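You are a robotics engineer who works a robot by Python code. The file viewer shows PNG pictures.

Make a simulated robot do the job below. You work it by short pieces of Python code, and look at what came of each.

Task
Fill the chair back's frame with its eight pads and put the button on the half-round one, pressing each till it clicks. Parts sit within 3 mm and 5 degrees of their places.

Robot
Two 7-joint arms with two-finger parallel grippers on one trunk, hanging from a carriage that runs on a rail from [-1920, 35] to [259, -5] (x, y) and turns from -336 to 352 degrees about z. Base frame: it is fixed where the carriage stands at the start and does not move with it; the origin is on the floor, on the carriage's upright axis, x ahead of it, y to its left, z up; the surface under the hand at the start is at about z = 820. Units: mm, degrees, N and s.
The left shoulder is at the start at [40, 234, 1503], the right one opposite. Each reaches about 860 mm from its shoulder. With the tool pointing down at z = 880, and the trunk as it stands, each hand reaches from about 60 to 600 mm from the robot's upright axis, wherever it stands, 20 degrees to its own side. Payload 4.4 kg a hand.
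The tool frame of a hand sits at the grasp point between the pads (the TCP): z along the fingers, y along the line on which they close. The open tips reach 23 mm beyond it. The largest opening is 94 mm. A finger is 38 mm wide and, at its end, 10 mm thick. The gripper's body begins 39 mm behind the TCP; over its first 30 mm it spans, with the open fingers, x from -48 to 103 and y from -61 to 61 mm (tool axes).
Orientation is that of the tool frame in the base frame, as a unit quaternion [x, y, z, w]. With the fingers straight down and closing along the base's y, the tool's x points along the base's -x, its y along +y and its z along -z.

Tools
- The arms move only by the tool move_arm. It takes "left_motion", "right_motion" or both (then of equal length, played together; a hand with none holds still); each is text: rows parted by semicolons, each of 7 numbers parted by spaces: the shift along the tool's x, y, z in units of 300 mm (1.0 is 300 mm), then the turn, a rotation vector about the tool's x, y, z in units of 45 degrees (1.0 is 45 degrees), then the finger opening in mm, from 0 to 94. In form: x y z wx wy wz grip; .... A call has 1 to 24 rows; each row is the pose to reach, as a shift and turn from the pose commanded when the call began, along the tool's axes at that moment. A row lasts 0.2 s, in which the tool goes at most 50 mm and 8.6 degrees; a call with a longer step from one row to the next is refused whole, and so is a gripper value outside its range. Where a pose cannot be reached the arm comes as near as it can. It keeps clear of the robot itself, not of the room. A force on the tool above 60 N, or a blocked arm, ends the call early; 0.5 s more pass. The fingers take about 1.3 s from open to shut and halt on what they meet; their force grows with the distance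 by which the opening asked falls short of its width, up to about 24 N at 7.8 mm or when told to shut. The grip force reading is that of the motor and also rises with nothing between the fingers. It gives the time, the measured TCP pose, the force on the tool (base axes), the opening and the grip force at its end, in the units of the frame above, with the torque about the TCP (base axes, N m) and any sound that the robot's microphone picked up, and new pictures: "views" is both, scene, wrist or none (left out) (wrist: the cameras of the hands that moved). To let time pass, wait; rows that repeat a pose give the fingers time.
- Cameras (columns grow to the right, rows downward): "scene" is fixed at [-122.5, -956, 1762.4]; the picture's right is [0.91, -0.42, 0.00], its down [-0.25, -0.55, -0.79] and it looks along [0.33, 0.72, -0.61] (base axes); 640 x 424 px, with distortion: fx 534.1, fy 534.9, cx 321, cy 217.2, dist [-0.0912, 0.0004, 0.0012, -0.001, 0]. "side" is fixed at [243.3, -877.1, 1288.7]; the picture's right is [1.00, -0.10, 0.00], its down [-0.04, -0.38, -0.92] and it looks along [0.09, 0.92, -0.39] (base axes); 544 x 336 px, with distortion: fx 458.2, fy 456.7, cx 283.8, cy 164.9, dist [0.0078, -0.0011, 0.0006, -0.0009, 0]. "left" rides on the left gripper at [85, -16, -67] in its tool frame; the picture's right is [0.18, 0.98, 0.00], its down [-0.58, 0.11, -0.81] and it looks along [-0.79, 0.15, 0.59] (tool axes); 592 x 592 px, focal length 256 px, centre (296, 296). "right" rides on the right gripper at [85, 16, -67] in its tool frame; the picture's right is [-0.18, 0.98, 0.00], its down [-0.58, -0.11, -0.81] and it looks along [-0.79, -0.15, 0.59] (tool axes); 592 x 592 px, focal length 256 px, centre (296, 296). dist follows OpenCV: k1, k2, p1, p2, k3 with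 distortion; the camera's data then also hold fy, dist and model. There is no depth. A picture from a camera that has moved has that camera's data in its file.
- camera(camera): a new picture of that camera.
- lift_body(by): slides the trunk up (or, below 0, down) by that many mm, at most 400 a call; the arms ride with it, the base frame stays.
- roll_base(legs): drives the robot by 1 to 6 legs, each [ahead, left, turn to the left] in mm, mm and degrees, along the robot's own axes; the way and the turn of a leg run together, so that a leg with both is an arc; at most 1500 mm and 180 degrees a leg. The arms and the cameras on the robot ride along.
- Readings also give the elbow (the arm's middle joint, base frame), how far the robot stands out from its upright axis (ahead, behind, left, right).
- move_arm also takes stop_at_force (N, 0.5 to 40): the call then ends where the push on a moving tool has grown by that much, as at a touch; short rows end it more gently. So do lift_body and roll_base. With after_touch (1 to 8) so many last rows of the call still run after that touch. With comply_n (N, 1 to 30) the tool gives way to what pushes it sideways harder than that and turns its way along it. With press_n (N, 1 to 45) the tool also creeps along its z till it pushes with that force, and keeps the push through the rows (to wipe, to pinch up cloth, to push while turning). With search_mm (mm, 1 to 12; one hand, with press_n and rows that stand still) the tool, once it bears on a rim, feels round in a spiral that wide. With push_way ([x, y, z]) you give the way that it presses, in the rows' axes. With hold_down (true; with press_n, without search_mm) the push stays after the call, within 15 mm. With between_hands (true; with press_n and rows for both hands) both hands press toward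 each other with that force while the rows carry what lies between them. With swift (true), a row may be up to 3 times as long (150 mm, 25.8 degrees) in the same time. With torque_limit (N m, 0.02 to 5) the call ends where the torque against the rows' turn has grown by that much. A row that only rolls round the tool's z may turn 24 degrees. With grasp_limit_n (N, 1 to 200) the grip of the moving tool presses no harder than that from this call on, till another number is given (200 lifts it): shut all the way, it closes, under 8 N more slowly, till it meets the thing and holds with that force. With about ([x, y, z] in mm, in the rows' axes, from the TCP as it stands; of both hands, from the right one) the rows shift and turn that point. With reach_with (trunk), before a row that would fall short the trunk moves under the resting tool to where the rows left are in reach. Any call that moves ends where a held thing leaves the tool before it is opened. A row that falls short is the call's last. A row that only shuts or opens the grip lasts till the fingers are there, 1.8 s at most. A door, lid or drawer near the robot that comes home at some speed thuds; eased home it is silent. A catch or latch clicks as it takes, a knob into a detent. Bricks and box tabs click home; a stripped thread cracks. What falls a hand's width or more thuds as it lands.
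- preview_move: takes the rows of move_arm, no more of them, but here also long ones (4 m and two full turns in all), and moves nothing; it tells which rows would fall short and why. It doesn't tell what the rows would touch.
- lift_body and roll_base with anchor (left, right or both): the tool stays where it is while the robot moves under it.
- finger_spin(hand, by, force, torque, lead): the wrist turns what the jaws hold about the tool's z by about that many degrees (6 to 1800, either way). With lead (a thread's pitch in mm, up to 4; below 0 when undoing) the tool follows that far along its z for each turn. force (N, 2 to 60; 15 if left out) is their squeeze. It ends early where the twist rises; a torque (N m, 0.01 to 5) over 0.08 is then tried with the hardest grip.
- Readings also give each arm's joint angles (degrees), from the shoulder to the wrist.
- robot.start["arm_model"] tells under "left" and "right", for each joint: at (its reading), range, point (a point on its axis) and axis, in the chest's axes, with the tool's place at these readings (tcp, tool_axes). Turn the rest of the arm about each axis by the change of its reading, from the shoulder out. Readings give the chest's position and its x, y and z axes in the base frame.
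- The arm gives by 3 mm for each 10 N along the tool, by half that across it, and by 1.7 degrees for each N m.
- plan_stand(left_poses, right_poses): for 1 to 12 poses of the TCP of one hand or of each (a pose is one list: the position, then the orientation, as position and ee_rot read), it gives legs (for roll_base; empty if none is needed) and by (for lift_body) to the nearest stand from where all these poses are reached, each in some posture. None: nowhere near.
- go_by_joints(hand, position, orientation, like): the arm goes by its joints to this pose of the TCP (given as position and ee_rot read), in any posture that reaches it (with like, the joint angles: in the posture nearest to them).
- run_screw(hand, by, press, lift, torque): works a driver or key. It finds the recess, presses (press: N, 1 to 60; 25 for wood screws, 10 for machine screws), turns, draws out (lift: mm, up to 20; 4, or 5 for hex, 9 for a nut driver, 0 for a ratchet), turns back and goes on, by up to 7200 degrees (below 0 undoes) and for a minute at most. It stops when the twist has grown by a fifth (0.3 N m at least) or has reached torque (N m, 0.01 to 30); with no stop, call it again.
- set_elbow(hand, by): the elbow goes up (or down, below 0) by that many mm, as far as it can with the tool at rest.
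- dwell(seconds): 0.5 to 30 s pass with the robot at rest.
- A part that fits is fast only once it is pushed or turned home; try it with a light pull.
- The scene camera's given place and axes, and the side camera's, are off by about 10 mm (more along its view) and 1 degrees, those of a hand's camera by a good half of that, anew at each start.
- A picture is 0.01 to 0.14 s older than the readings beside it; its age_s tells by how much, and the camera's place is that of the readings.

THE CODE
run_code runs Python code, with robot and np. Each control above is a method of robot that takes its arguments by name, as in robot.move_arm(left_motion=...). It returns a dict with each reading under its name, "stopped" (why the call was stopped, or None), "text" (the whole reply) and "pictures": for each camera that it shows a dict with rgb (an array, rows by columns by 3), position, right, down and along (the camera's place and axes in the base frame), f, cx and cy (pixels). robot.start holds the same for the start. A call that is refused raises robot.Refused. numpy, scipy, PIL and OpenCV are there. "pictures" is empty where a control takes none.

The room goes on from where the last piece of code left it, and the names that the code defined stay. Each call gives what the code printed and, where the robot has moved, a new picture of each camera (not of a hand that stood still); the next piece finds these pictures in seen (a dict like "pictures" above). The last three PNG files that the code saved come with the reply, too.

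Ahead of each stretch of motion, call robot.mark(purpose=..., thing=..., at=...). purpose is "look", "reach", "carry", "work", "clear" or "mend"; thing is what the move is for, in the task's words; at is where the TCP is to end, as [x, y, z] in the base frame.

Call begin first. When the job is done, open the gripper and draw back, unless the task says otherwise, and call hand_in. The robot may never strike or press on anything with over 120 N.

Request:
begin()

```text
The code runs in /workdir/runs/start0.
time_s: 0.0
left_position: [402.3, 346.8, 1076.2]
left_ee_rot: [0.0, 1.0, -0.001, 0.0]
left_wrist_force: [-0.1, 0.7, -0.2]
left_ft_torque: [-0.01, -0.01, 0.01]
left_grip_width: 94.0
left_grip_force: 0.0
left_joint angles: [13.0, 50.8, -33.4, 108.3, 49.0, -88.8, 35.1]
left_elbow: [121.2, 515.7, 1265.6]
right_position: [559.6, -25.7, 1086.0]
right_ee_rot: [0.0, 1.0, 0.0, 0.001]
right_wrist_force: [0.3, -0.1, -0.1]
right_ft_torque: [0.0, 0.01, 0.01]
right_grip_width: 93.9
right_grip_force: 0.0
right_joint angles: [46.0, 6.3, -56.6, 68.2, 40.0, -93.0, 46.9]
right_elbow: [323.6, -251.2, 1253.4]
trunk travel left (down, up): [-640.0, 130.0]
robot x, y, heading: [1.8, 1.2, -0.0]
stands out: [614.0, 94.0, 598.0, 332.0]
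chest position: [-0.3, -0.3, 1503.1]
chest axes: [[1.0, 0.0, 0.0], [0.0, 1.0, 0.0], [0.0, 0.0, 1.0]]
at 0 s; pictures: scene, right, left, side
```

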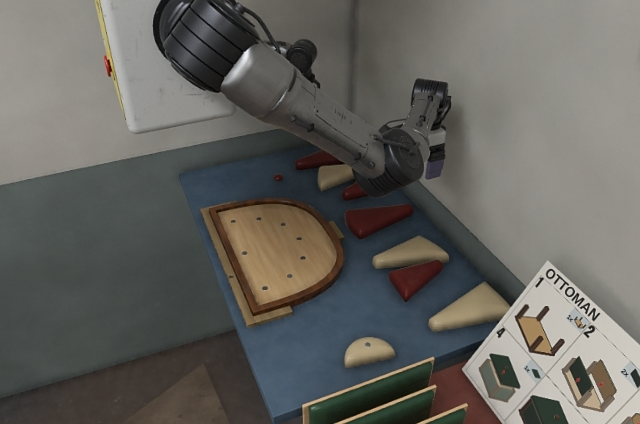

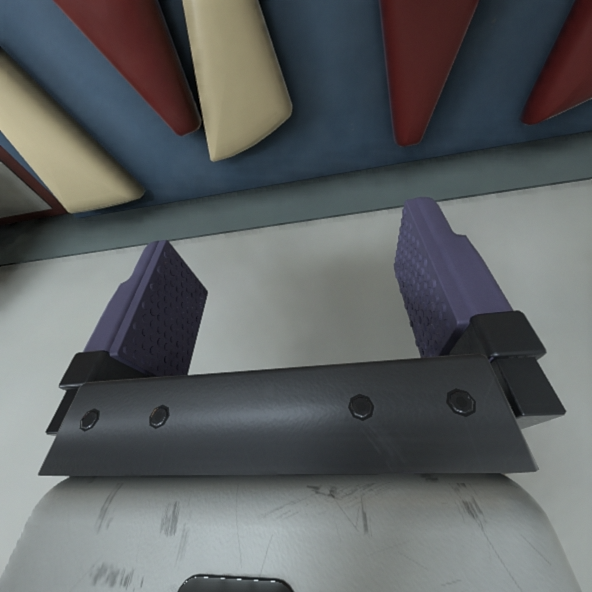

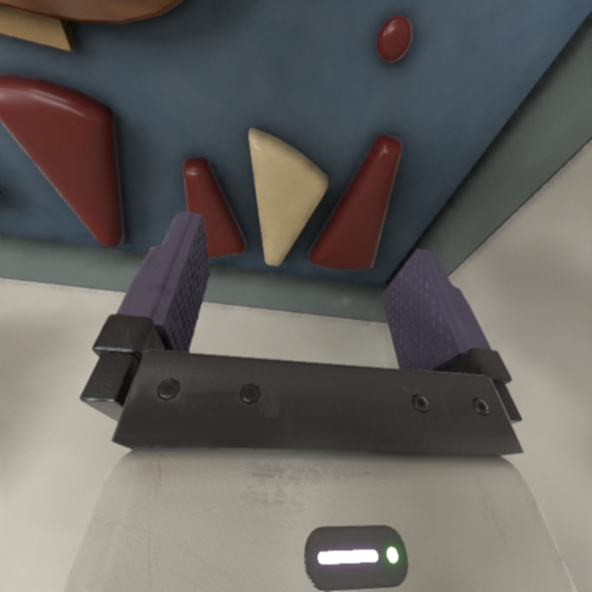

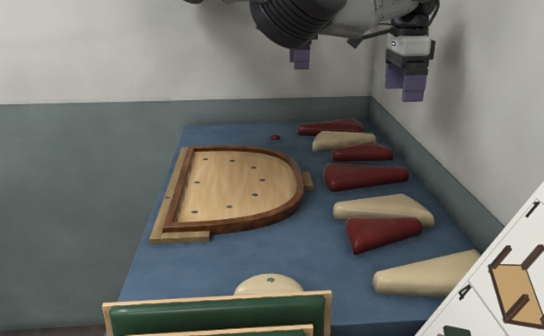

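```python
import numpy as np, cv2, os
from PIL import Image
S=robot.start
print(S.keys())
for k,v in S['pictures'].items():
    print(k,{a:(b if a!='rgb' else b.shape) for a,b in v.items()})
print(S['arm_model'])
def save(img,name,scale=1,box=None):
    a=np.asarray(img)
    if box: a=a[box[1]:box[3],box[0]:box[2]]
    a=cv2.resize(a,None,fx=scale,fy=scale,interpolation=cv2.INTER_CUBIC)
    Image.fromarray(a).save(name)
save(S['pictures']['scene']['rgb'],'a.png',3,(170,120,540,424))
save(S['pictures']['side']['rgb'],'b.png',3,(120,100,500,336))
print(os.getcwd())
```

```text
dict_keys(['stopped', 'text', 'time_s', 'left_position', 'left_ee_rot', 'left_wrist_force', 'left_ft_torque', 'left_grip_width', 'left_grip_force', 'left_joint angles', 'left_elbow', 'right_position', 'right_ee_rot', 'right_wrist_force', 'right_ft_torque', 'right_grip_width', 'right_grip_force', 'right_joint angles', 'right_elbow', 'trunk travel left (down, up)', 'robot x, y, heading', 'stands out', 'chest position', 'chest axes', 'pictures', 'arm_model'])
scene {'position': array([-122.5, -956. , 1762.4]), 'right': array([ 0.9092, -0.4164,  0.    ]), 'down': array([-0.2531, -0.5525, -0.7941]), 'along': array([ 0.3307,  0.722 , -0.6077]), 'f': 534.1, 'cx': 321.0, 'cy': 217.2, 'fy': 534.9, 'dist': array([-0.0912,  0.0004,  0.0012, -0.001 ,  0.    ]), 'model': 'radial', 'age_s': 0.096, 'rgb': (424, 640, 3)}
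right {'position': array([ 474.2,   -8.3, 1153.8]), 'right': array([ 1.853e-01,  9.827e-01, -1.000e-04]), 'down': array([ 0.5804, -0.1093,  0.807 ]), 'along': array([ 0.793 , -0.1497, -0.5906]), 'f': 256.4, 'cx': 296.0, 'cy': 296.0, 'age_s': 0.105, 'rgb': (592, 592, 3)}
left {'position': array([ 316.3,  329.9, 1144.3]), 'right': array([-1.843e-01,  9.828e-01, -6.000e-04]), 'down': array([0.5815, 0.1096, 0.8061]), 'along': array([ 0.7923,  0.1482, -0.5917]), 'f': 256.4, 'cx': 296.0, 'cy': 296.0, 'age_s': 0.098, 'rgb': (592, 592, 3)}
side {'position': array([ 243.3, -877.1, 1288.7]), 'right': array([ 0.9952, -0.0974,  0.    ]), 'down': array([-0.0376, -0.3841, -0.9225]), 'along': array([ 0.0899,  0.9181, -0.386 ]), 'f': 458.2, 'cx': 283.8, 'cy': 164.9, 'fy': 456.7, 'dist': array([ 0.0078, -0.0011,  0.0006, -0.0009,  0.    ]), 'model': 'radial', 'age_s': 0.096, 'rgb': (336, 544, 3)}
{'left': {'at': [13.04, 50.78, -33.4, 108.33, 48.99, -88.76, 35.07], 'range': [[-66.0, 170.0], [-23.0, 147.0], [-147.0, 147.0], [2.0, 144.0], [-164.0, 164.0], [-115.0, 115.0], [-172.0, 172.0]], 'point': [[40.0, 161.4, 0.0], [40.0, 234.3, 0.0], [56.0, 321.4, -69.2], [121.9, 513.6, -237.8], [220.3, 473.4, -260.6], [401.5, 346.3, -265.4], [401.5, 346.3, -320.4]], 'axis': [[0.0, -1.0, 0.0], [0.9742, 0.0, 0.2256], [-0.1426, -0.7747, 0.616], [-0.3903, -0.5279, -0.7543], [-0.8186, 0.574, 0.0219], [-0.5741, -0.8188, 0.0001], [0.0003, -0.0001, 1.0]], 'slides': [False, False, False, False, False, False, False], 'tcp': [401.4, 346.4, -427.4], 'tool_axes': [[-1.0, -0.0006, 0.0003], [-0.0006, 1.0, 0.0001], [-0.0003, 0.0001, -1.0]]}, 'right': {'at': [45.97, 6.32, -56.59, 68.19, 40.01, -92.96, 46.91], 'range': [[-66.0, 170.0], [-23.0, 147.0], [-147.0, 147.0], [2.0, 144.0], [-164.0, 164.0], [-115.0, 115.0], [-172.0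, 172.0]], 'point': [[40.0, -161.4, 0.0], [40.0, -234.4, 0.0], [120.3, -246.7, -77.6], [321.7, -249.6, -248.3], [408.3, -186.5, -266.8], [559.3, -25.0, -255.4], [559.3, -25.0, -310.4]], 'axis': [[0.0, -1.0, 0.0], [-0.695, 0.0, -0.719], [0.7147, -0.11, -0.6908], [0.5366, -0.5473, 0.6423], [0.6822, 0.7294, 0.0516], [0.7303, -0.6831, 0.0004], [0.0003, -0.0002, -1.0]], 'slides': [False, False, False, False, False, False, False], 'tcp': [559.3, -25.1, -417.4], 'tool_axes': [[-1.0, 0.0, -0.0003], [0.0, 1.0, -0.0002], [0.0003, -0.0002, -1.0]]}}
/workdir/runs/start0
at 0 s; pictures: a.png, b.png
```

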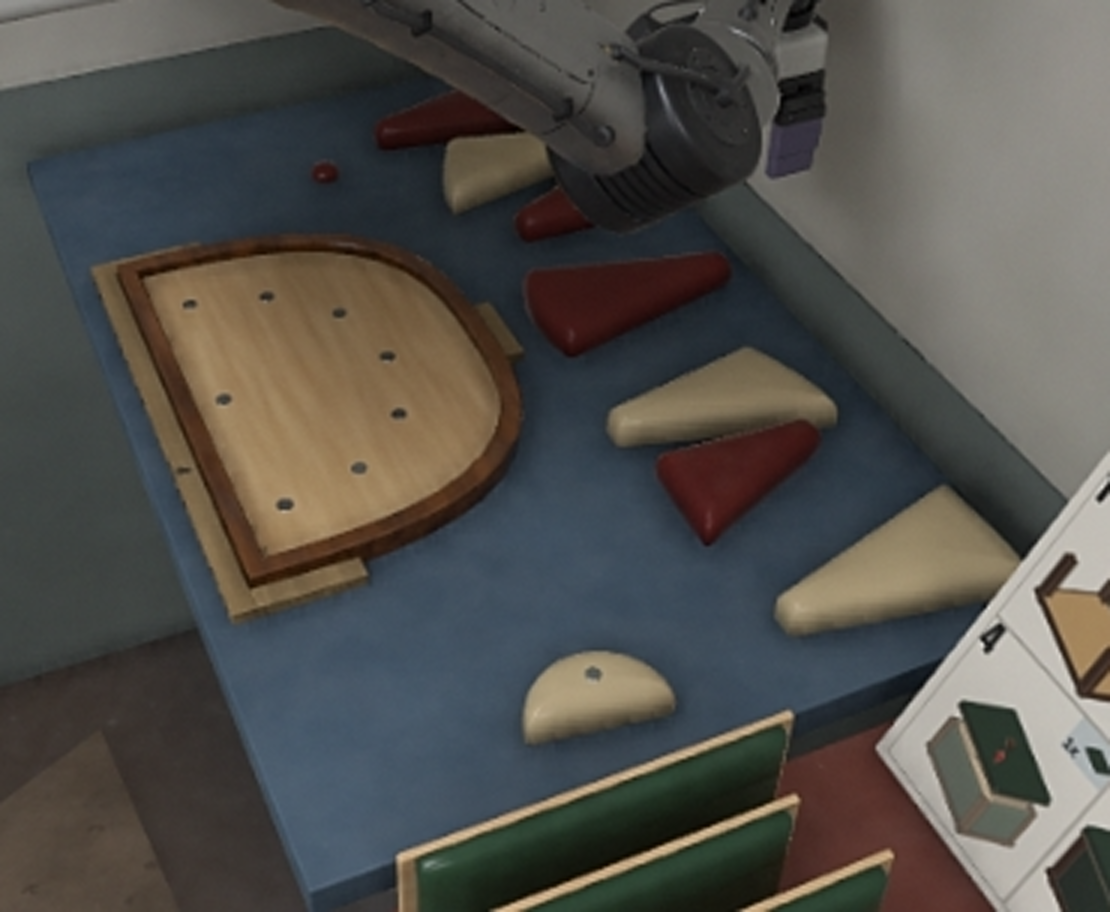

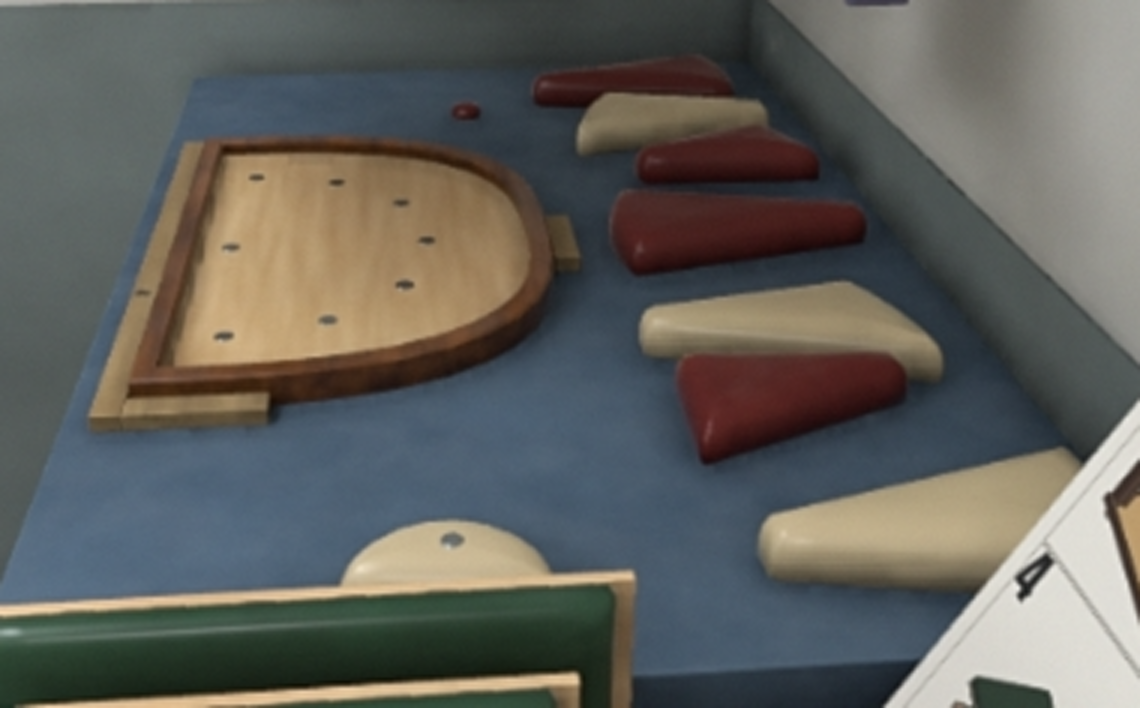

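```python
def camR(c): return np.array([c['right'],c['down'],c['along']],float)
def proj(c,P):
    P=np.asarray(P,float); sh=P.shape[:-1]
    q=(P.reshape(-1,3)-c['position'])@camR(c).T
    x=q[:,0]/q[:,2]; y=q[:,1]/q[:,2]
    if 'dist' in c and c['dist'] is not None:
        k1,k2,p1,p2,k3=c['dist']; r2=x*x+y*y; ra=1+k1*r2+k2*r2*r2+k3*r2**3
        x,y=x*ra+2*p1*x*y+p2*(r2+2*x*x), y*ra+p1*(r2+2*y*y)+2*p2*x*y
    uv=np.stack([c['f']*x+c['cx'],c.get('fy',c['f'])*y+c['cy']],-1)
    uv[q[:,2]<=1]=-1e4
    return uv.reshape(sh+(2,))
def ray(c,uv):
    uv=np.asarray(uv,float).reshape(-1,2)
    K=np.array([[c['f'],0,c['cx']],[0,c.get('fy',c['f']),c['cy']],[0,0,1]])
    n=cv2.undistortPoints(uv.reshape(-1,1,2),K,np.asarray(c['dist'],float) if 'dist' in c else None).reshape(-1,2)
    d=np.c_[n,np.ones(len(n))]@camR(c)
    return d/np.linalg.norm(d,axis=1,keepdims=True)
def bp(c,uv,z):
    d=ray(c,uv); t=(z-c['position'][2])/d[:,2]
    return np.squeeze(c['position']+d*t[:,None])
def tri(obs):
    A=np.zeros((3,3));b=np.zeros(3)
    for c,uv in obs:
        d=ray(c,uv)[0]; M=np.eye(3)-np.outer(d,d); A+=M; b+=M@c['position']
    p=np.linalg.solve(A,b)
    return p,[np.round(proj(c,p)-np.array(uv),1) for c,uv in obs]
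def ortho(c,z,x0,x1,y0,y1,s=1.0,grid=50,lab=True):
    # picture: up = +x, left = +y
    W=int((y1-y0)*s);H=int((x1-x0)*s)
    yy,xx=np.meshgrid(y1-np.arange(W)/s,x1-np.arange(H)/s)
    uv=proj(c,np.stack([xx,yy,np.full_like(xx,z)],-1)).astype(np.float32)
    im=cv2.remap(np.ascontiguousarray(c['rgb']),uv[...,0],uv[...,1],cv2.INTER_CUBIC)
    if grid:
        ov=im.copy()
        for x in range(int(np.ceil(x0/grid)*grid),int(x1)+1,grid):
            r=int(round((x1-x)*s)); cv2.line(ov,(0,r),(W,r),(255,255,255),1)
        for y in range(int(np.ceil(y0/grid)*grid),int(y1)+1,grid):
            r=int(round((y1-y)*s)); cv2.line(ov,(r,0),(r,H),(255,255,255),1)
        im=cv2.addWeighted(im,0.78,ov,0.22,0)
        for x in range(int(np.ceil(x0/grid)*grid),int(x1)+1,grid):
            cv2.putText(im,str(x),(2,int((x1-x)*s)-2),0,0.4,(255,255,0),1)
        for y in range(int(np.ceil(y0/grid)*grid),int(y1)+1,grid):
            cv2.putText(im,str(y),(int((y1-y)*s)+2,12),0,0.4,(0,255,255),1)
    return im
P0=S['pictures']
save(ortho(P0['scene'],830,50,750,-500,600,1.2),'a.png')
save(ortho(P0['side'],830,50,750,-500,600,1.2),'b.png')
L=ortho(P0['left'],830,50,750,-500,600,1.2);Rr=ortho(P0['right'],830,50,750,-500,600,1.2)
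save(np.vstack([L[:600],Rr[:400]]),'c.png')
```

```text
at 0 s; pictures: a.png, b.png, c.png
```

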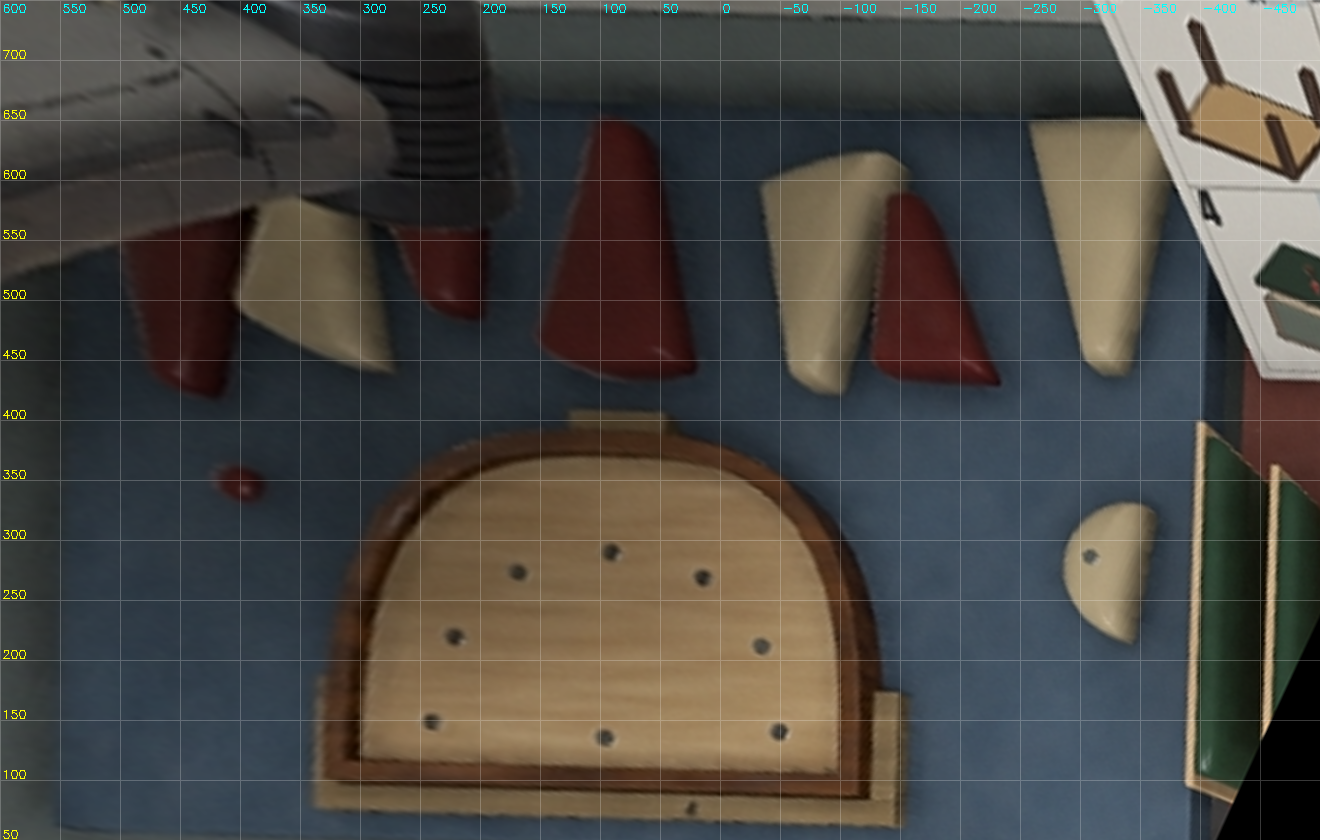

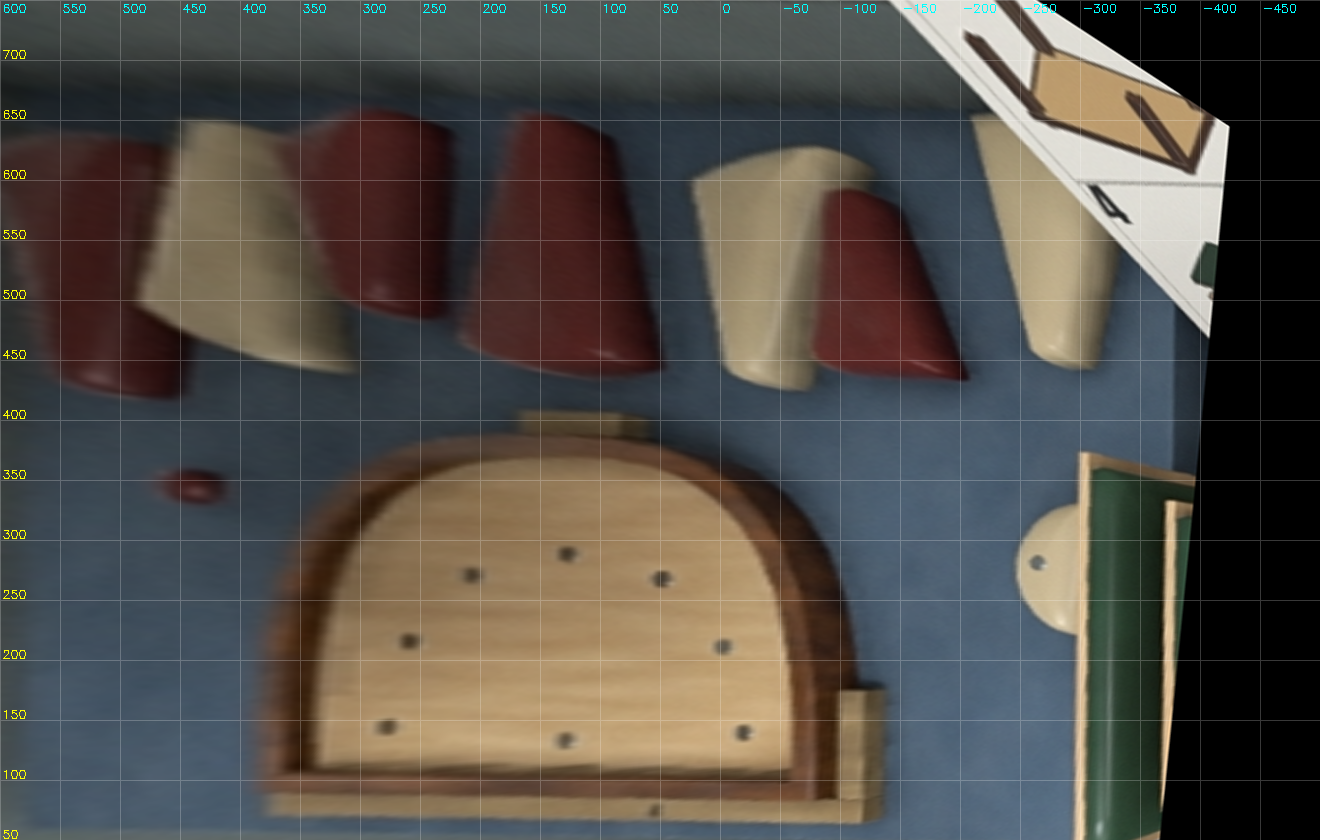

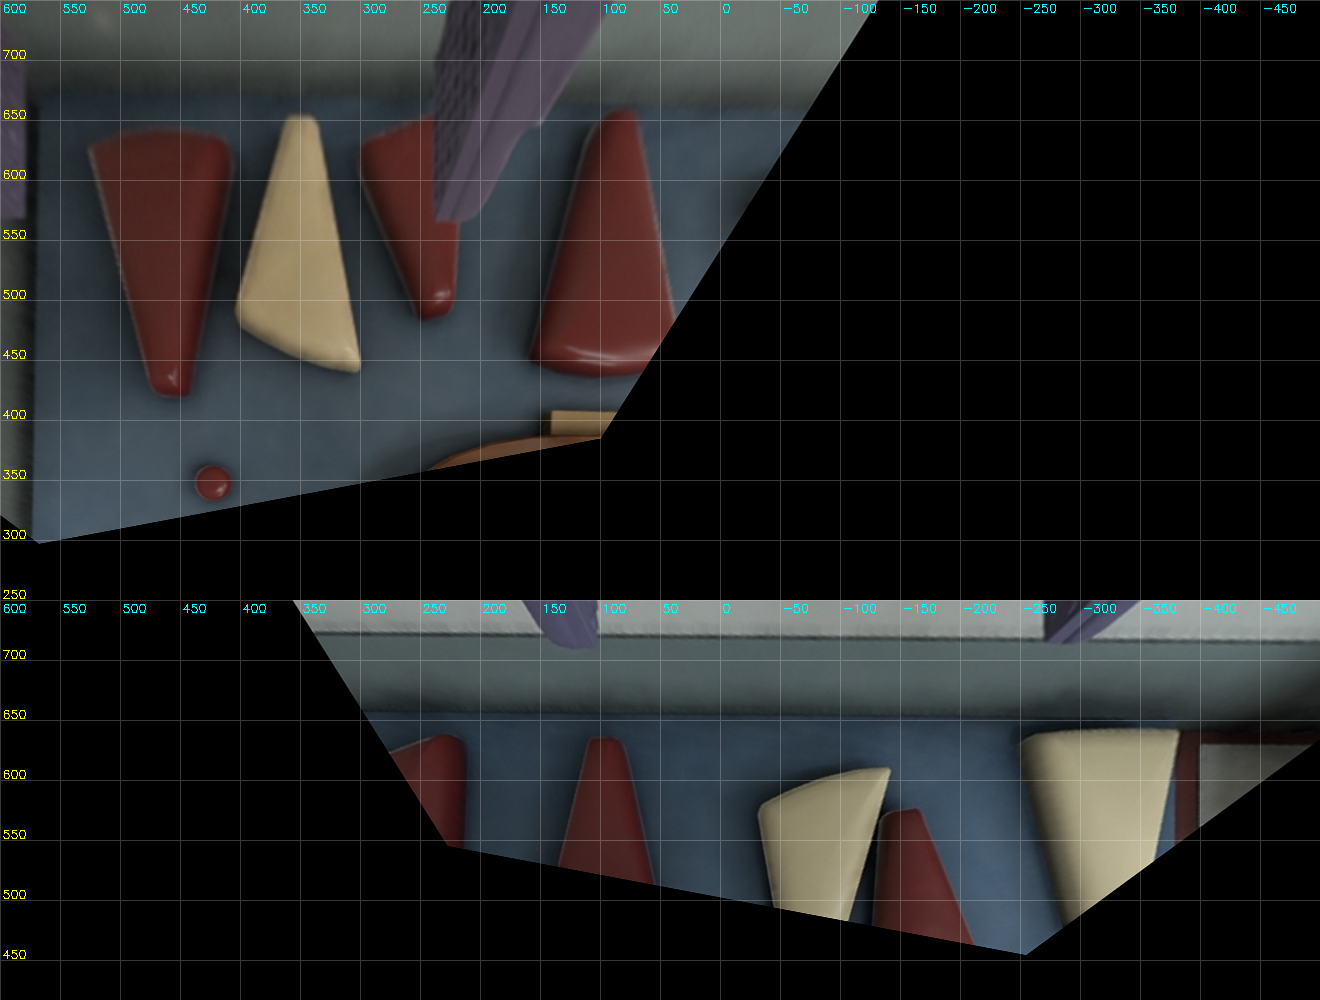

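```python
save(P0['side']['rgb'],'a.png',7,(310,150,490,305))
save(P0['left']['rgb'],'b.png',3,(0,0,450,300))
save(P0['side']['rgb'],'c.png',7,(140,135,325,255))
```

```text
at 0 s; pictures: a.png, b.png, c.png
```

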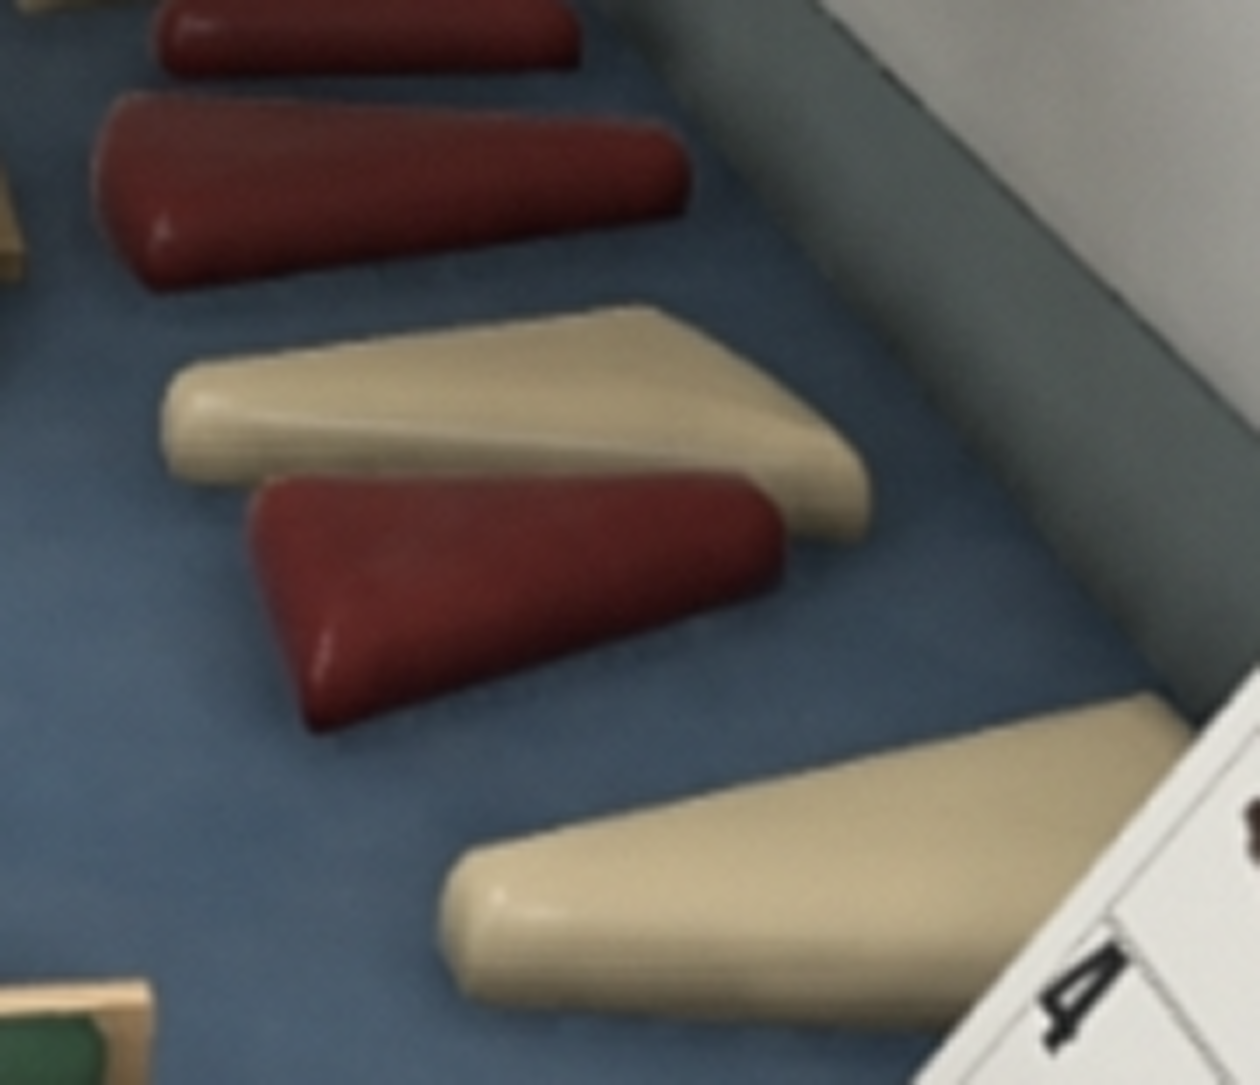

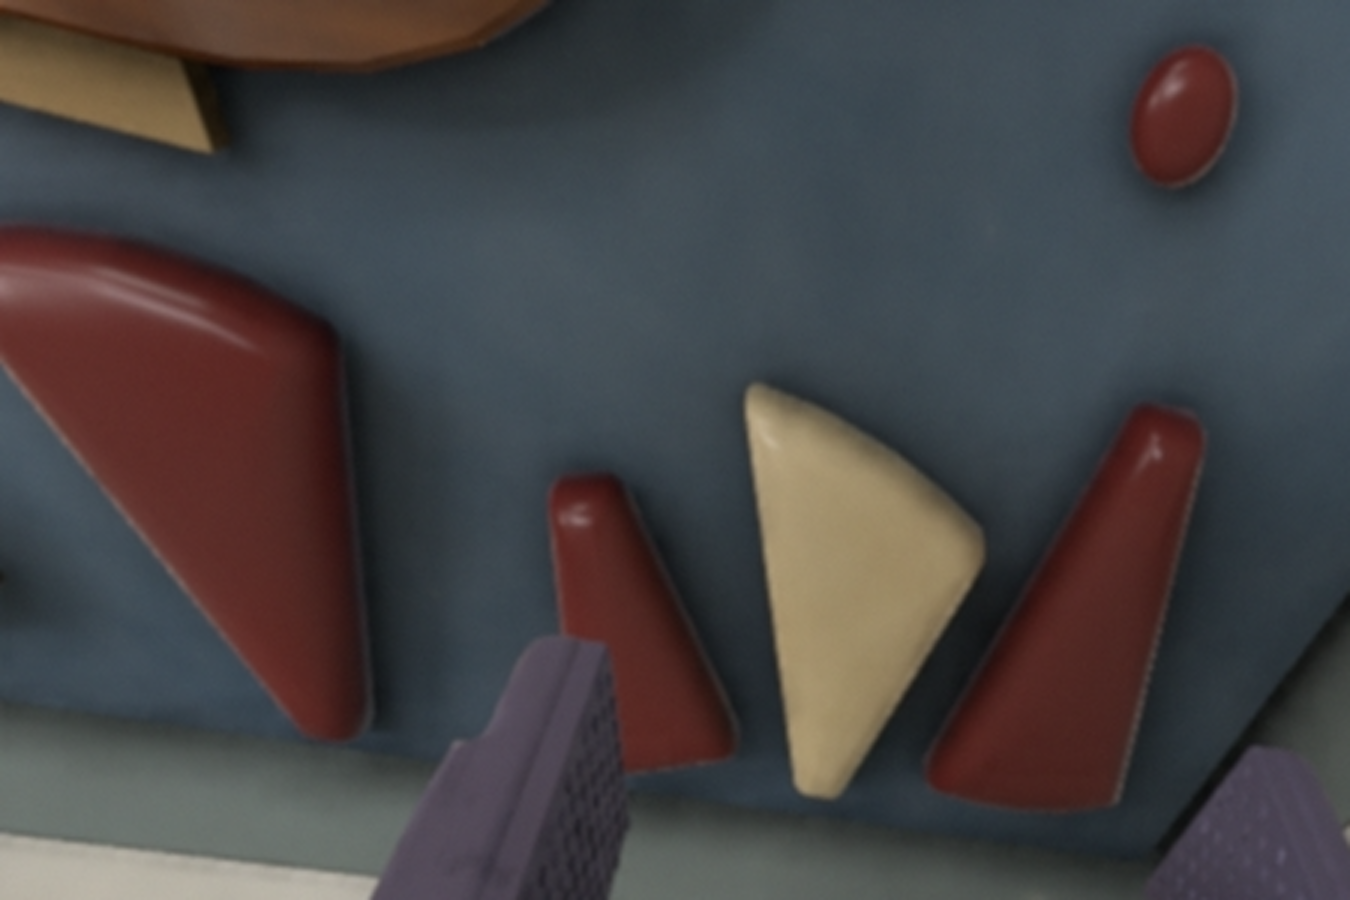

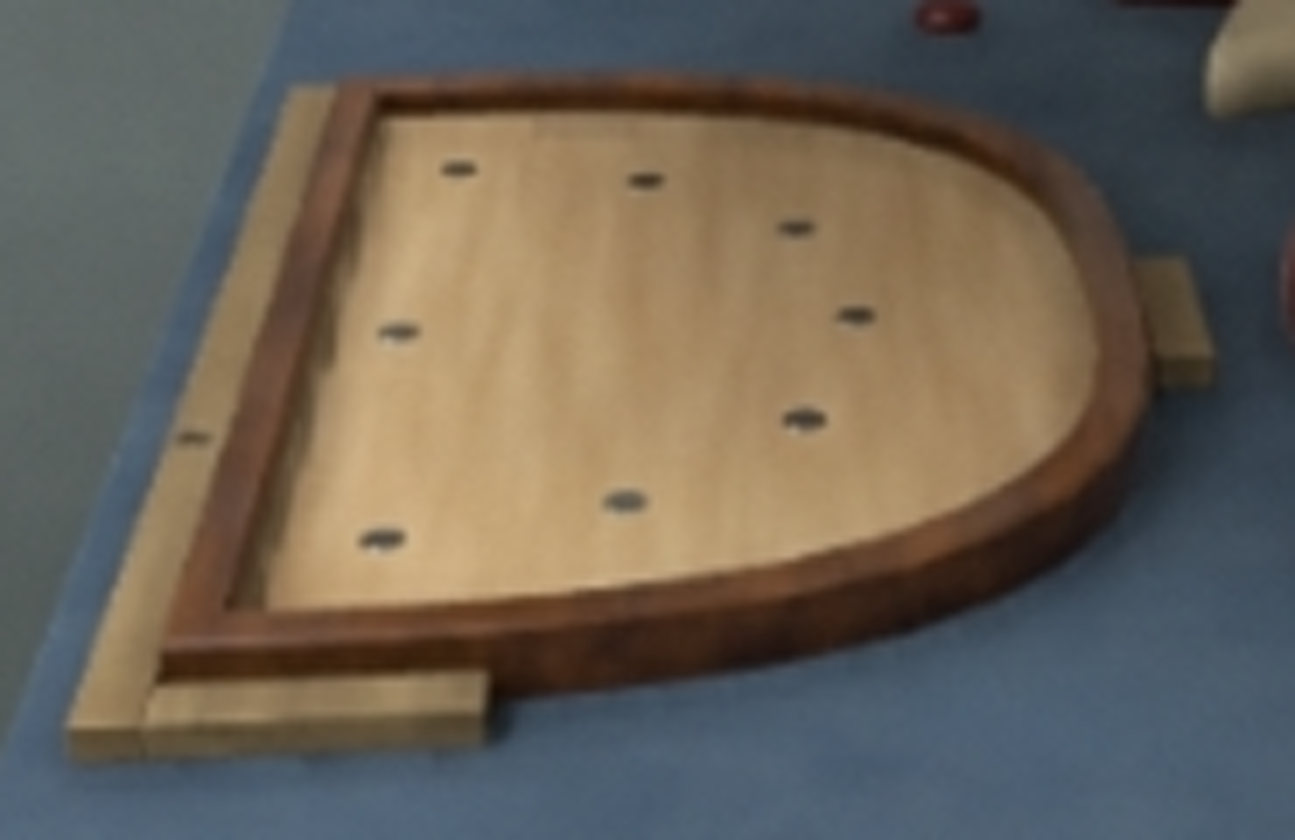

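```python
def blob(c,uv,r=6,dark=True):
    g=c['rgb'].astype(float); f=g[...,0]-g[...,2]   # wood is warm, socket grey
    u,v=uv
    for it in range(3):
        iu,iv=int(round(u)),int(round(v))
        w=f[iv-r:iv+r+1,iu-r:iu+r+1]
        yy,xx=np.mgrid[-r:r+1,-r:r+1]
        bg=np.median(w); d=np.clip(bg-w-0.25*(bg-w.min()),0,None)*(xx**2+yy**2<=r*r)
        u,v=iu+(d*xx).sum()/d.sum(),iv+(d*yy).sum()/d.sum()
    return np.array([u,v])
sc=[(224,400),(190,304),(266,297),(339,313),(388,356),(399,413),(359,468),(285,505)]
sd=[(231,247),(257,177),(336,183),(401,203),(427,240),(405,285),(328,320),(224,336)]
sc=[blob(P0['scene'],(u/3+170-.33,v/3+120-.33),5) for u,v in sc]
sd=[blob(P0['side'],(u/3+120-.33,v/3+100-.33),5) for u,v in sd]
for a,b in zip(sc,sd): print(a.round(1),b.round(1),tri([(P0['scene'],a),(P0['side'],b)]))
print('board',tri([(P0['scene'],(302.7,405)),(P0['side'],(103,303))]),tri([(P0['scene'],(434.3,357.3)),(P0['side'],(331,290.7))]))
print('hub socket',tri([(P0['scene'],(367.5,344.2)),(P0['side'],(270.4,279.8))]))
print('button',tri([(P0['scene'],(278,177.3)),(P0['side'],(275,137)),(P0['left'],(394.5,38.5))]))
save(P0['scene']['rgb'],'a.png',4,(280,230,640,424))
save(P0['right']['rgb'],'b.png',2)
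print(robot.preview_move.__doc__)
```

```text
[244.  252.8] [196.2 182.2] (array([134.30893733,  80.04578973, 848.42079539]), [array([ 0.9, -1.5]), array([-1.4,  1.5])])
[232.8 221. ] [205.1 158.6] (array([146.50379794, 217.9102337 , 850.93648423]), [array([ 0.8, -1.2]), array([-1.1,  1.1])])
[258.6 218.5] [231.9 160.4] (array([214.85574455, 196.09998813, 852.57750458]), [array([ 0.7, -1. ]), array([-1.,  1.])])
[282.7 223.8] [253.2 167.2] (array([266.54194354, 142.55287611, 854.55709585]), [array([ 0.7, -1. ]), array([-1.,  1.])])
[298.7 238.4] [261.8 179.7] (array([282.86347239,  66.3691756 , 854.78721438]), [array([ 0.9, -1.2]), array([-1.2,  1.2])])
[302.5 257.5] [254.4 194.5] (array([263.016324  ,  -6.68148028, 854.14335224]), [array([ 1. , -1.4]), array([-1.5,  1.5])])
[289.2 275.6] [228.8 206.3] (array([209.16427903, -50.14166878, 850.82518924]), [array([ 1.1, -1.8]), array([-1.8,  1.9])])
[264.6 287.8] [194.2 211.6] (array([140.46166877, -60.75460861, 847.52051825]), [array([ 1.2, -2.1]), array([-2. ,  2.1])])
board (array([  76.9834222 , -449.25011019,  941.90415483]), [array([ 1.4, -5. ]), array([-5.4,  6.9])]) (array([ 330.02193771, -478.66789699,  966.30452499]), [array([ 1.6, -2.6]), array([-3.5,  3.7])])
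hub socket (array([ 272.49321045, -335.92781466,  877.23930638]), [array([ 1.5, -2.9]), array([-3.1,  3.6])])
button (array([347.68924352, 419.00098146, 828.45601619]), [array([-2.1, -2.8]), array([1.4, 2.3]), array([-5.1, -0.8])])
None
at 0 s; pictures: a.png, b.png
```

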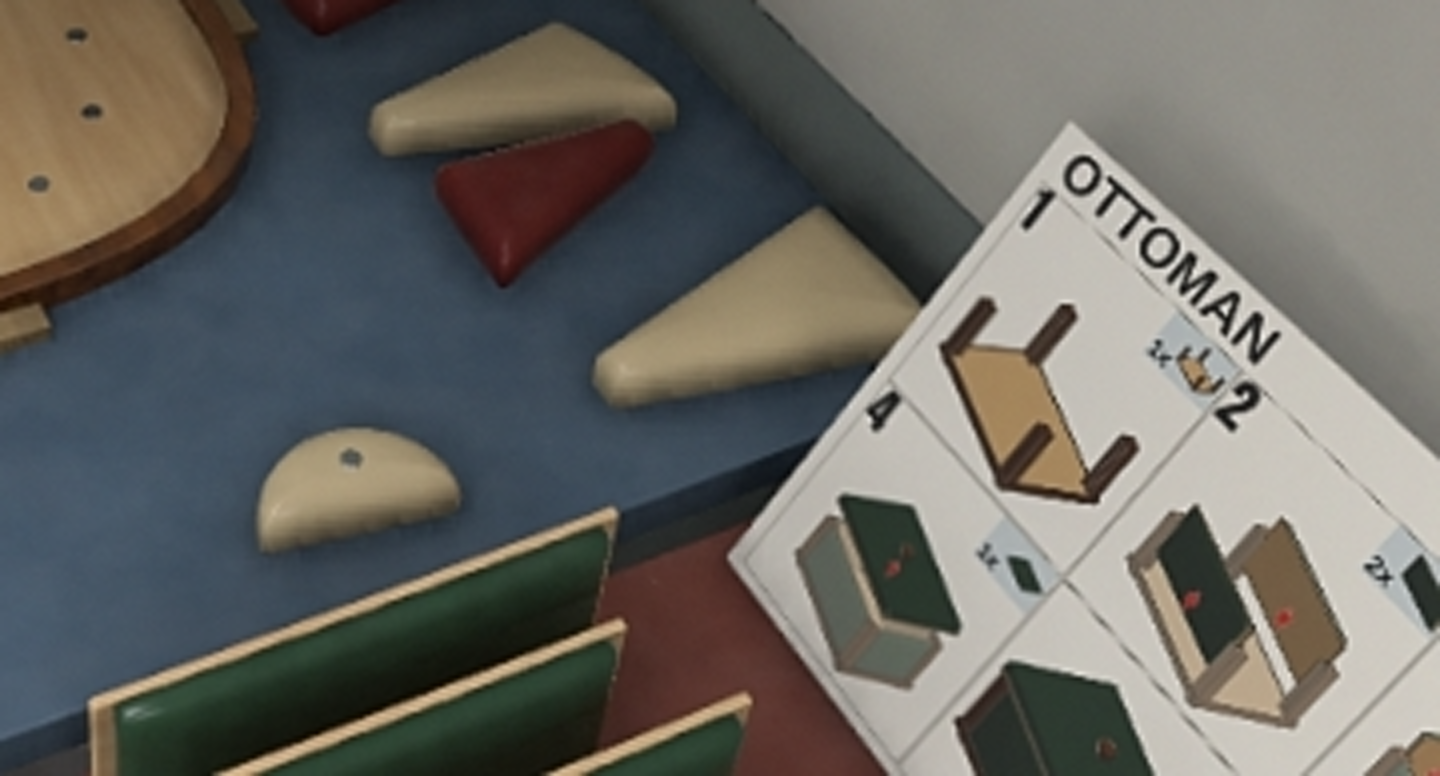

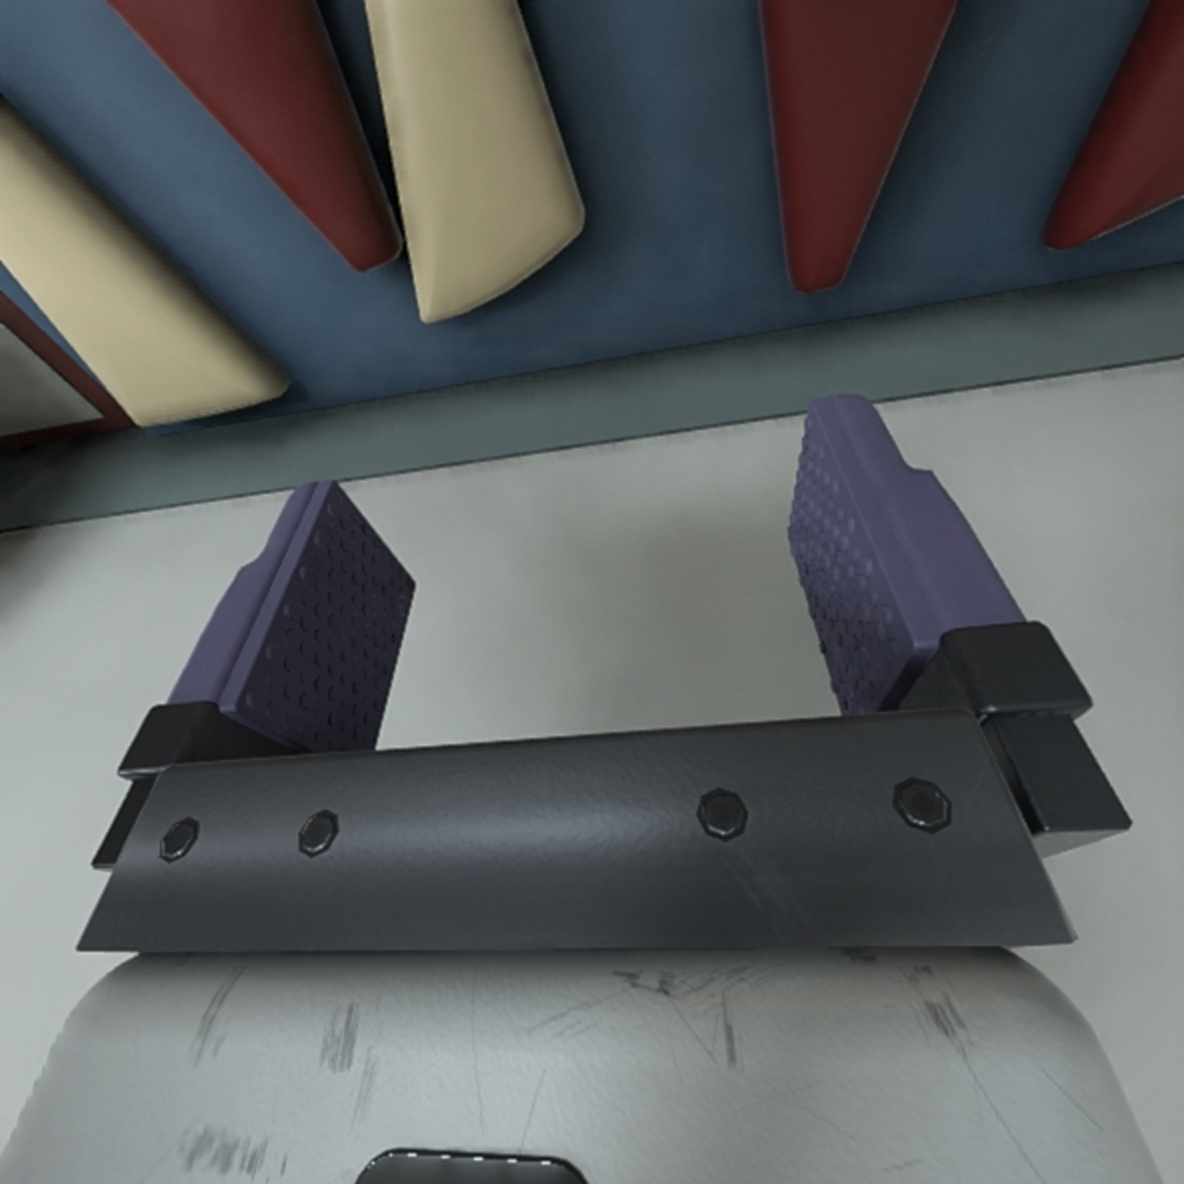

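```python
from scipy.spatial.transform import Rotation as Rot, Slerp
from scipy.interpolate import PchipInterpolator
from scipy.optimize import least_squares
R0=np.diag([-1.,1,-1])
def Ry(psi): return Rot.from_euler('z',psi,degrees=True).as_matrix()@R0
def yaw_of(R): return np.degrees(np.arctan2(-R[1,0],-R[0,0]))
last=S
def meas(h,r=None):
    r=r or last
    return np.array(r[h+'_position'],float),Rot.from_quat(r[h+'_ee_rot']).as_matrix()
def rows_from(p0,Rm,poses):
    out=[]
    for p,R,g in poses:
        d=Rm.T@(np.array(p)-p0)/300
        w=Rot.from_matrix(Rm.T@R).as_rotvec(degrees=True)/45
        out.append(' '.join('%.5f'%v for v in [*d,*w])+' %.1f'%g)
    return '; '.join(out)
def prev(h,wps):
    p0,Rm=meas(h)
    W=np.array([[*p0,PSI[h]]]+[list(w[:4]) for w in wps],float)
    out=[]
    for a,b in zip(W[:-1],W[1:]):
        d=Rm.T@(b[:3]-p0)/300
        out.append('%.4f %.4f %.4f 0 0 %.4f 80'%(*d,-(b[3]-PSI[h])/45))
    r=robot.preview_move(**{h+'_motion':'; '.join(out)})
    print(r['text'])
PSI={'left':0.,'right':0.}
prev('right',[(420,-130,1050,30),(300,-200,1030,100),(275,-325,950,180),(275,-325,860,180),(250,-250,930,160),(138,97,930,89),(138,97,870,89)])
prev('left',[(590,255,930,8),(590,255,860,8),(590,255,930,8),(145,235,930,76),(145,235,870,76)])
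for h in ['right','left']:
    p,R=meas(h)
    pts=np.array([[19,-47,23],[-19,-47,23],[19,47,23],[-19,47,23],[19,-57,23],[19,57,23]])
    print(h,proj(P0[h],p+pts@R.T).round(1).tolist(), (R.T@(P0[h]['position']-p)).round(1), (camR(P0[h])@R).round(4))
```

```text
every row is in reach
left hand would fall short: row 2, 3 (row 2: the arm is stretched; short by 44.0 mm and 0.0 degrees; another posture of the arm reaches the last pose; with reach_with the robot looks for a place from which the rows are in reach)
right [[183.3, 234.8], [218.9, 286.2], [400.2, 200.5], [390.1, 265.2], [163.3, 237.9], [426.8, 196.2]] [ 85.3  17.4 -68. ] [[-1.853e-01  9.827e-01  5.000e-04]
 [-5.820e-01 -1.093e-01 -8.058e-01]
 [-7.918e-01 -1.497e-01  5.922e-01]]
left [[191.1, 201.7], [201.4, 265.8], [407.1, 235.4], [372.0, 286.5], [164.6, 197.5], [427.0, 238.5]] [ 86.  -17.  -68.1] [[ 0.1843  0.9828 -0.0014]
 [-0.5815  0.108  -0.8063]
 [-0.7923  0.1494  0.5914]]
at 0 s; pictures: scene, side
```

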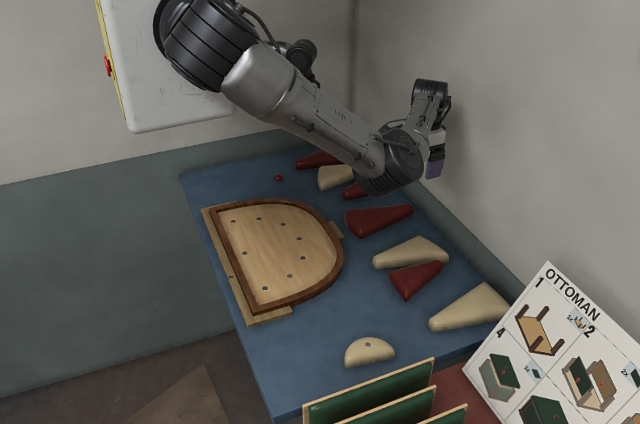

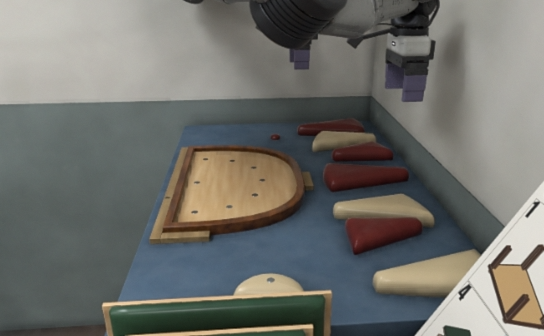

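```python
def pose7(x,y,z,psi): return [x,y,z,*Rot.from_matrix(Ry(psi)).as_quat().tolist()]
Lp=[(590,255,860,8),(145,235,870,76),(545,465,860,2),(265,170,870,25),(265,22,870,-27),(535,352,860,0),(205,-25,870,-232),(348,425,840,0),(138,97,900,-60),(525,97,860,0),(265,170,870,-155)]
Rp=[(275,-325,860,180),(138,97,870,89),(490,-170,860,10),(140,-40,870,102),(540,-80,860,0),(215,215,870,50),(560,-320,860,0),(275,97,870,0),(525,97,860,0),(265,22,870,153)]
r=robot.plan_stand(left_poses=[pose7(*p) for p in Lp],right_poses=[pose7(*p) for p in Rp]); print(r)
AM=S['arm_model']
def fk(h,q,chest):
    m=AM[h]; T=np.eye(4); pts=[]
    for i in range(7):
        pts.append((T@np.r_[m['point'][i],1])[:3]+chest)
        R=Rot.from_rotvec(np.array(m['axis'][i])*np.radians(q[i]-m['at'][i])).as_matrix()
        p=np.array(m['point'][i]); Ti=np.eye(4); Ti[:3,:3]=R; Ti[:3,3]=p-R@p; T=T@Ti
    return (T@np.r_[m['tcp'],1])[:3]+chest, T[:3,:3]@np.array(m['tool_axes']).T, np.array(pts)
def ik(h,p,psi,chest,q0=None):
    m=AM[h]; q0=np.array(m['at'] if q0 is None else q0,float)
    def f(q):
        pp,R,_=fk(h,np.r_[q,0],chest)
        return np.r_[pp-p,300*R[:2,2],0.01*(q-q0[:6])]
    lo,hi=np.array(m['range'])[:6].T
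    s=least_squares(f,q0[:6],bounds=(lo,hi))
    pp,R,pts=fk(h,np.r_[s.x,0],chest)
    fd=yaw_of(R); j7=(psi-fd) if h=='left' else (fd-psi)
    return np.r_[s.x,j7].round(0),np.linalg.norm(pp-p).round(1),pts[3].round(0)
for cz in (1400,):
  for h,L_ in (('left',Lp),('right',Rp)):
    for p in L_: print(cz,h,p,*ik(h,np.array(p[:3]),p[3],np.array([0,0,cz])))
print(proj(P0['scene'],[[0,0,1300],[0,0,1200],[0,0,1100]]),proj(P0['side'],[[0,0,1300],[0,0,1200]]))
```

```text
{'stopped': None, 'text': 'legs: [[17.7, -0.3, 0.0]]\nby: -200.0', 'legs': [[17.7, -0.3, 0.0]], 'by': -200.0, 'pictures': {}}
1400 left (590, 255, 860, 8) [ 39.  17. -42.  47.  38. -74.  24.] 0.0 [ 290.  322. 1133.]
1400 left (145, 235, 870, 76) [-13.  50. -54. 125.  15. -75. 139.] 0.0 [  -0.  506. 1143.]
1400 left (545, 465, 860, 2) [ 35.  32. -32.  45.  45. -71.  -2.] 0.0 [ 246.  421. 1147.]
1400 left (265, 170, 870, 25) [  4.  36. -54. 114.  24. -86.  82.] 0.0 [  81.  435. 1085.]
1400 left (265, 22, 870, -27) [ 12.  18. -67. 104.  18. -93.  40.] 0.0 [ 130.  320. 1045.]
1400 left (535, 352, 860, 0) [ 30.  30. -37.  62.  41. -76.  13.] 0.0 [ 228.  403. 1122.]
1400 left (205, -25, 870, -232) [  10.   13.  -74.  105.   13.  -95. -157.] 0.0 [ 112.  288. 1035.]
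1400 left (348, 425, 840, 0) [  0.  50. -31.  91.  46. -67.  21.] 0.0 [  68.  511. 1147.]
1400 left (138, 97, 900, -60) [ -2.  32. -69. 126.   9. -95.  13.] 0.0 [  38.  408. 1067.]
1400 left (525, 97, 860, 0) [ 33.  10. -50.  63.  32. -81.  37.] 0.0 [ 262.  275. 1100.]
1400 left (265, 170, 870, -155) [  4.  36. -54. 114.  24. -86. -98.] 0.0 [  81.  435. 1085.]
1400 right (275, -325, 860, 180) [  11.   59.  -63.  110.   38.  -63. -126.] 0.0 [  97. -541. 1190.]
1400 right (138, 97, 870, 89) [ 21.   4. -96.  99.  20. -92.   9.] 0.0 [ 170. -228. 1047.]
1400 right (490, -170, 860, 10) [ 30.  23. -55.  76.  38. -80.  30.] 0.0 [ 235. -358. 1104.]
1400 right (140, -40, 870, 102) [ 17.  25. -92. 116.  16. -90. -10.] 0.0 [ 144. -365. 1063.]
1400 right (540, -80, 860, 0) [ 38.   8. -57.  57.  37. -77.  39.] 0.0 [ 286. -263. 1117.]
1400 right (215, 215, 870, 50) [ 25. -15. -89.  71.  24. -87.  37.] 0.0 [ 188. -108. 1079.]
1400 right (560, -320, 860, 0) [ 36.  27. -45.  56.  44. -74.  16.] 0.0 [ 259. -383. 1134.]
1400 right (275, 97, 870, 0) [ 26.   3. -82.  88.  27. -89.  81.] 0.0 [ 211. -222. 1065.]
1400 right (525, 97, 860, 0) [ 46. -19. -61.  23.  35. -67.  43.] 0.0 [ 300.  -86. 1172.]
1400 right (265, 22, 870, 153) [ 24.  14. -81.  99.  26. -89. -73.] 0.0 [ 196. -296. 1064.]
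[[171.17584016 116.82932955]
 [179.21496582 161.50527622]
 [186.58726547 201.66537216]] [[ 90.42250804 -33.83169092]
 [ 99.7183734   27.29748355]]
at 0 s; pictures: scene, side
```

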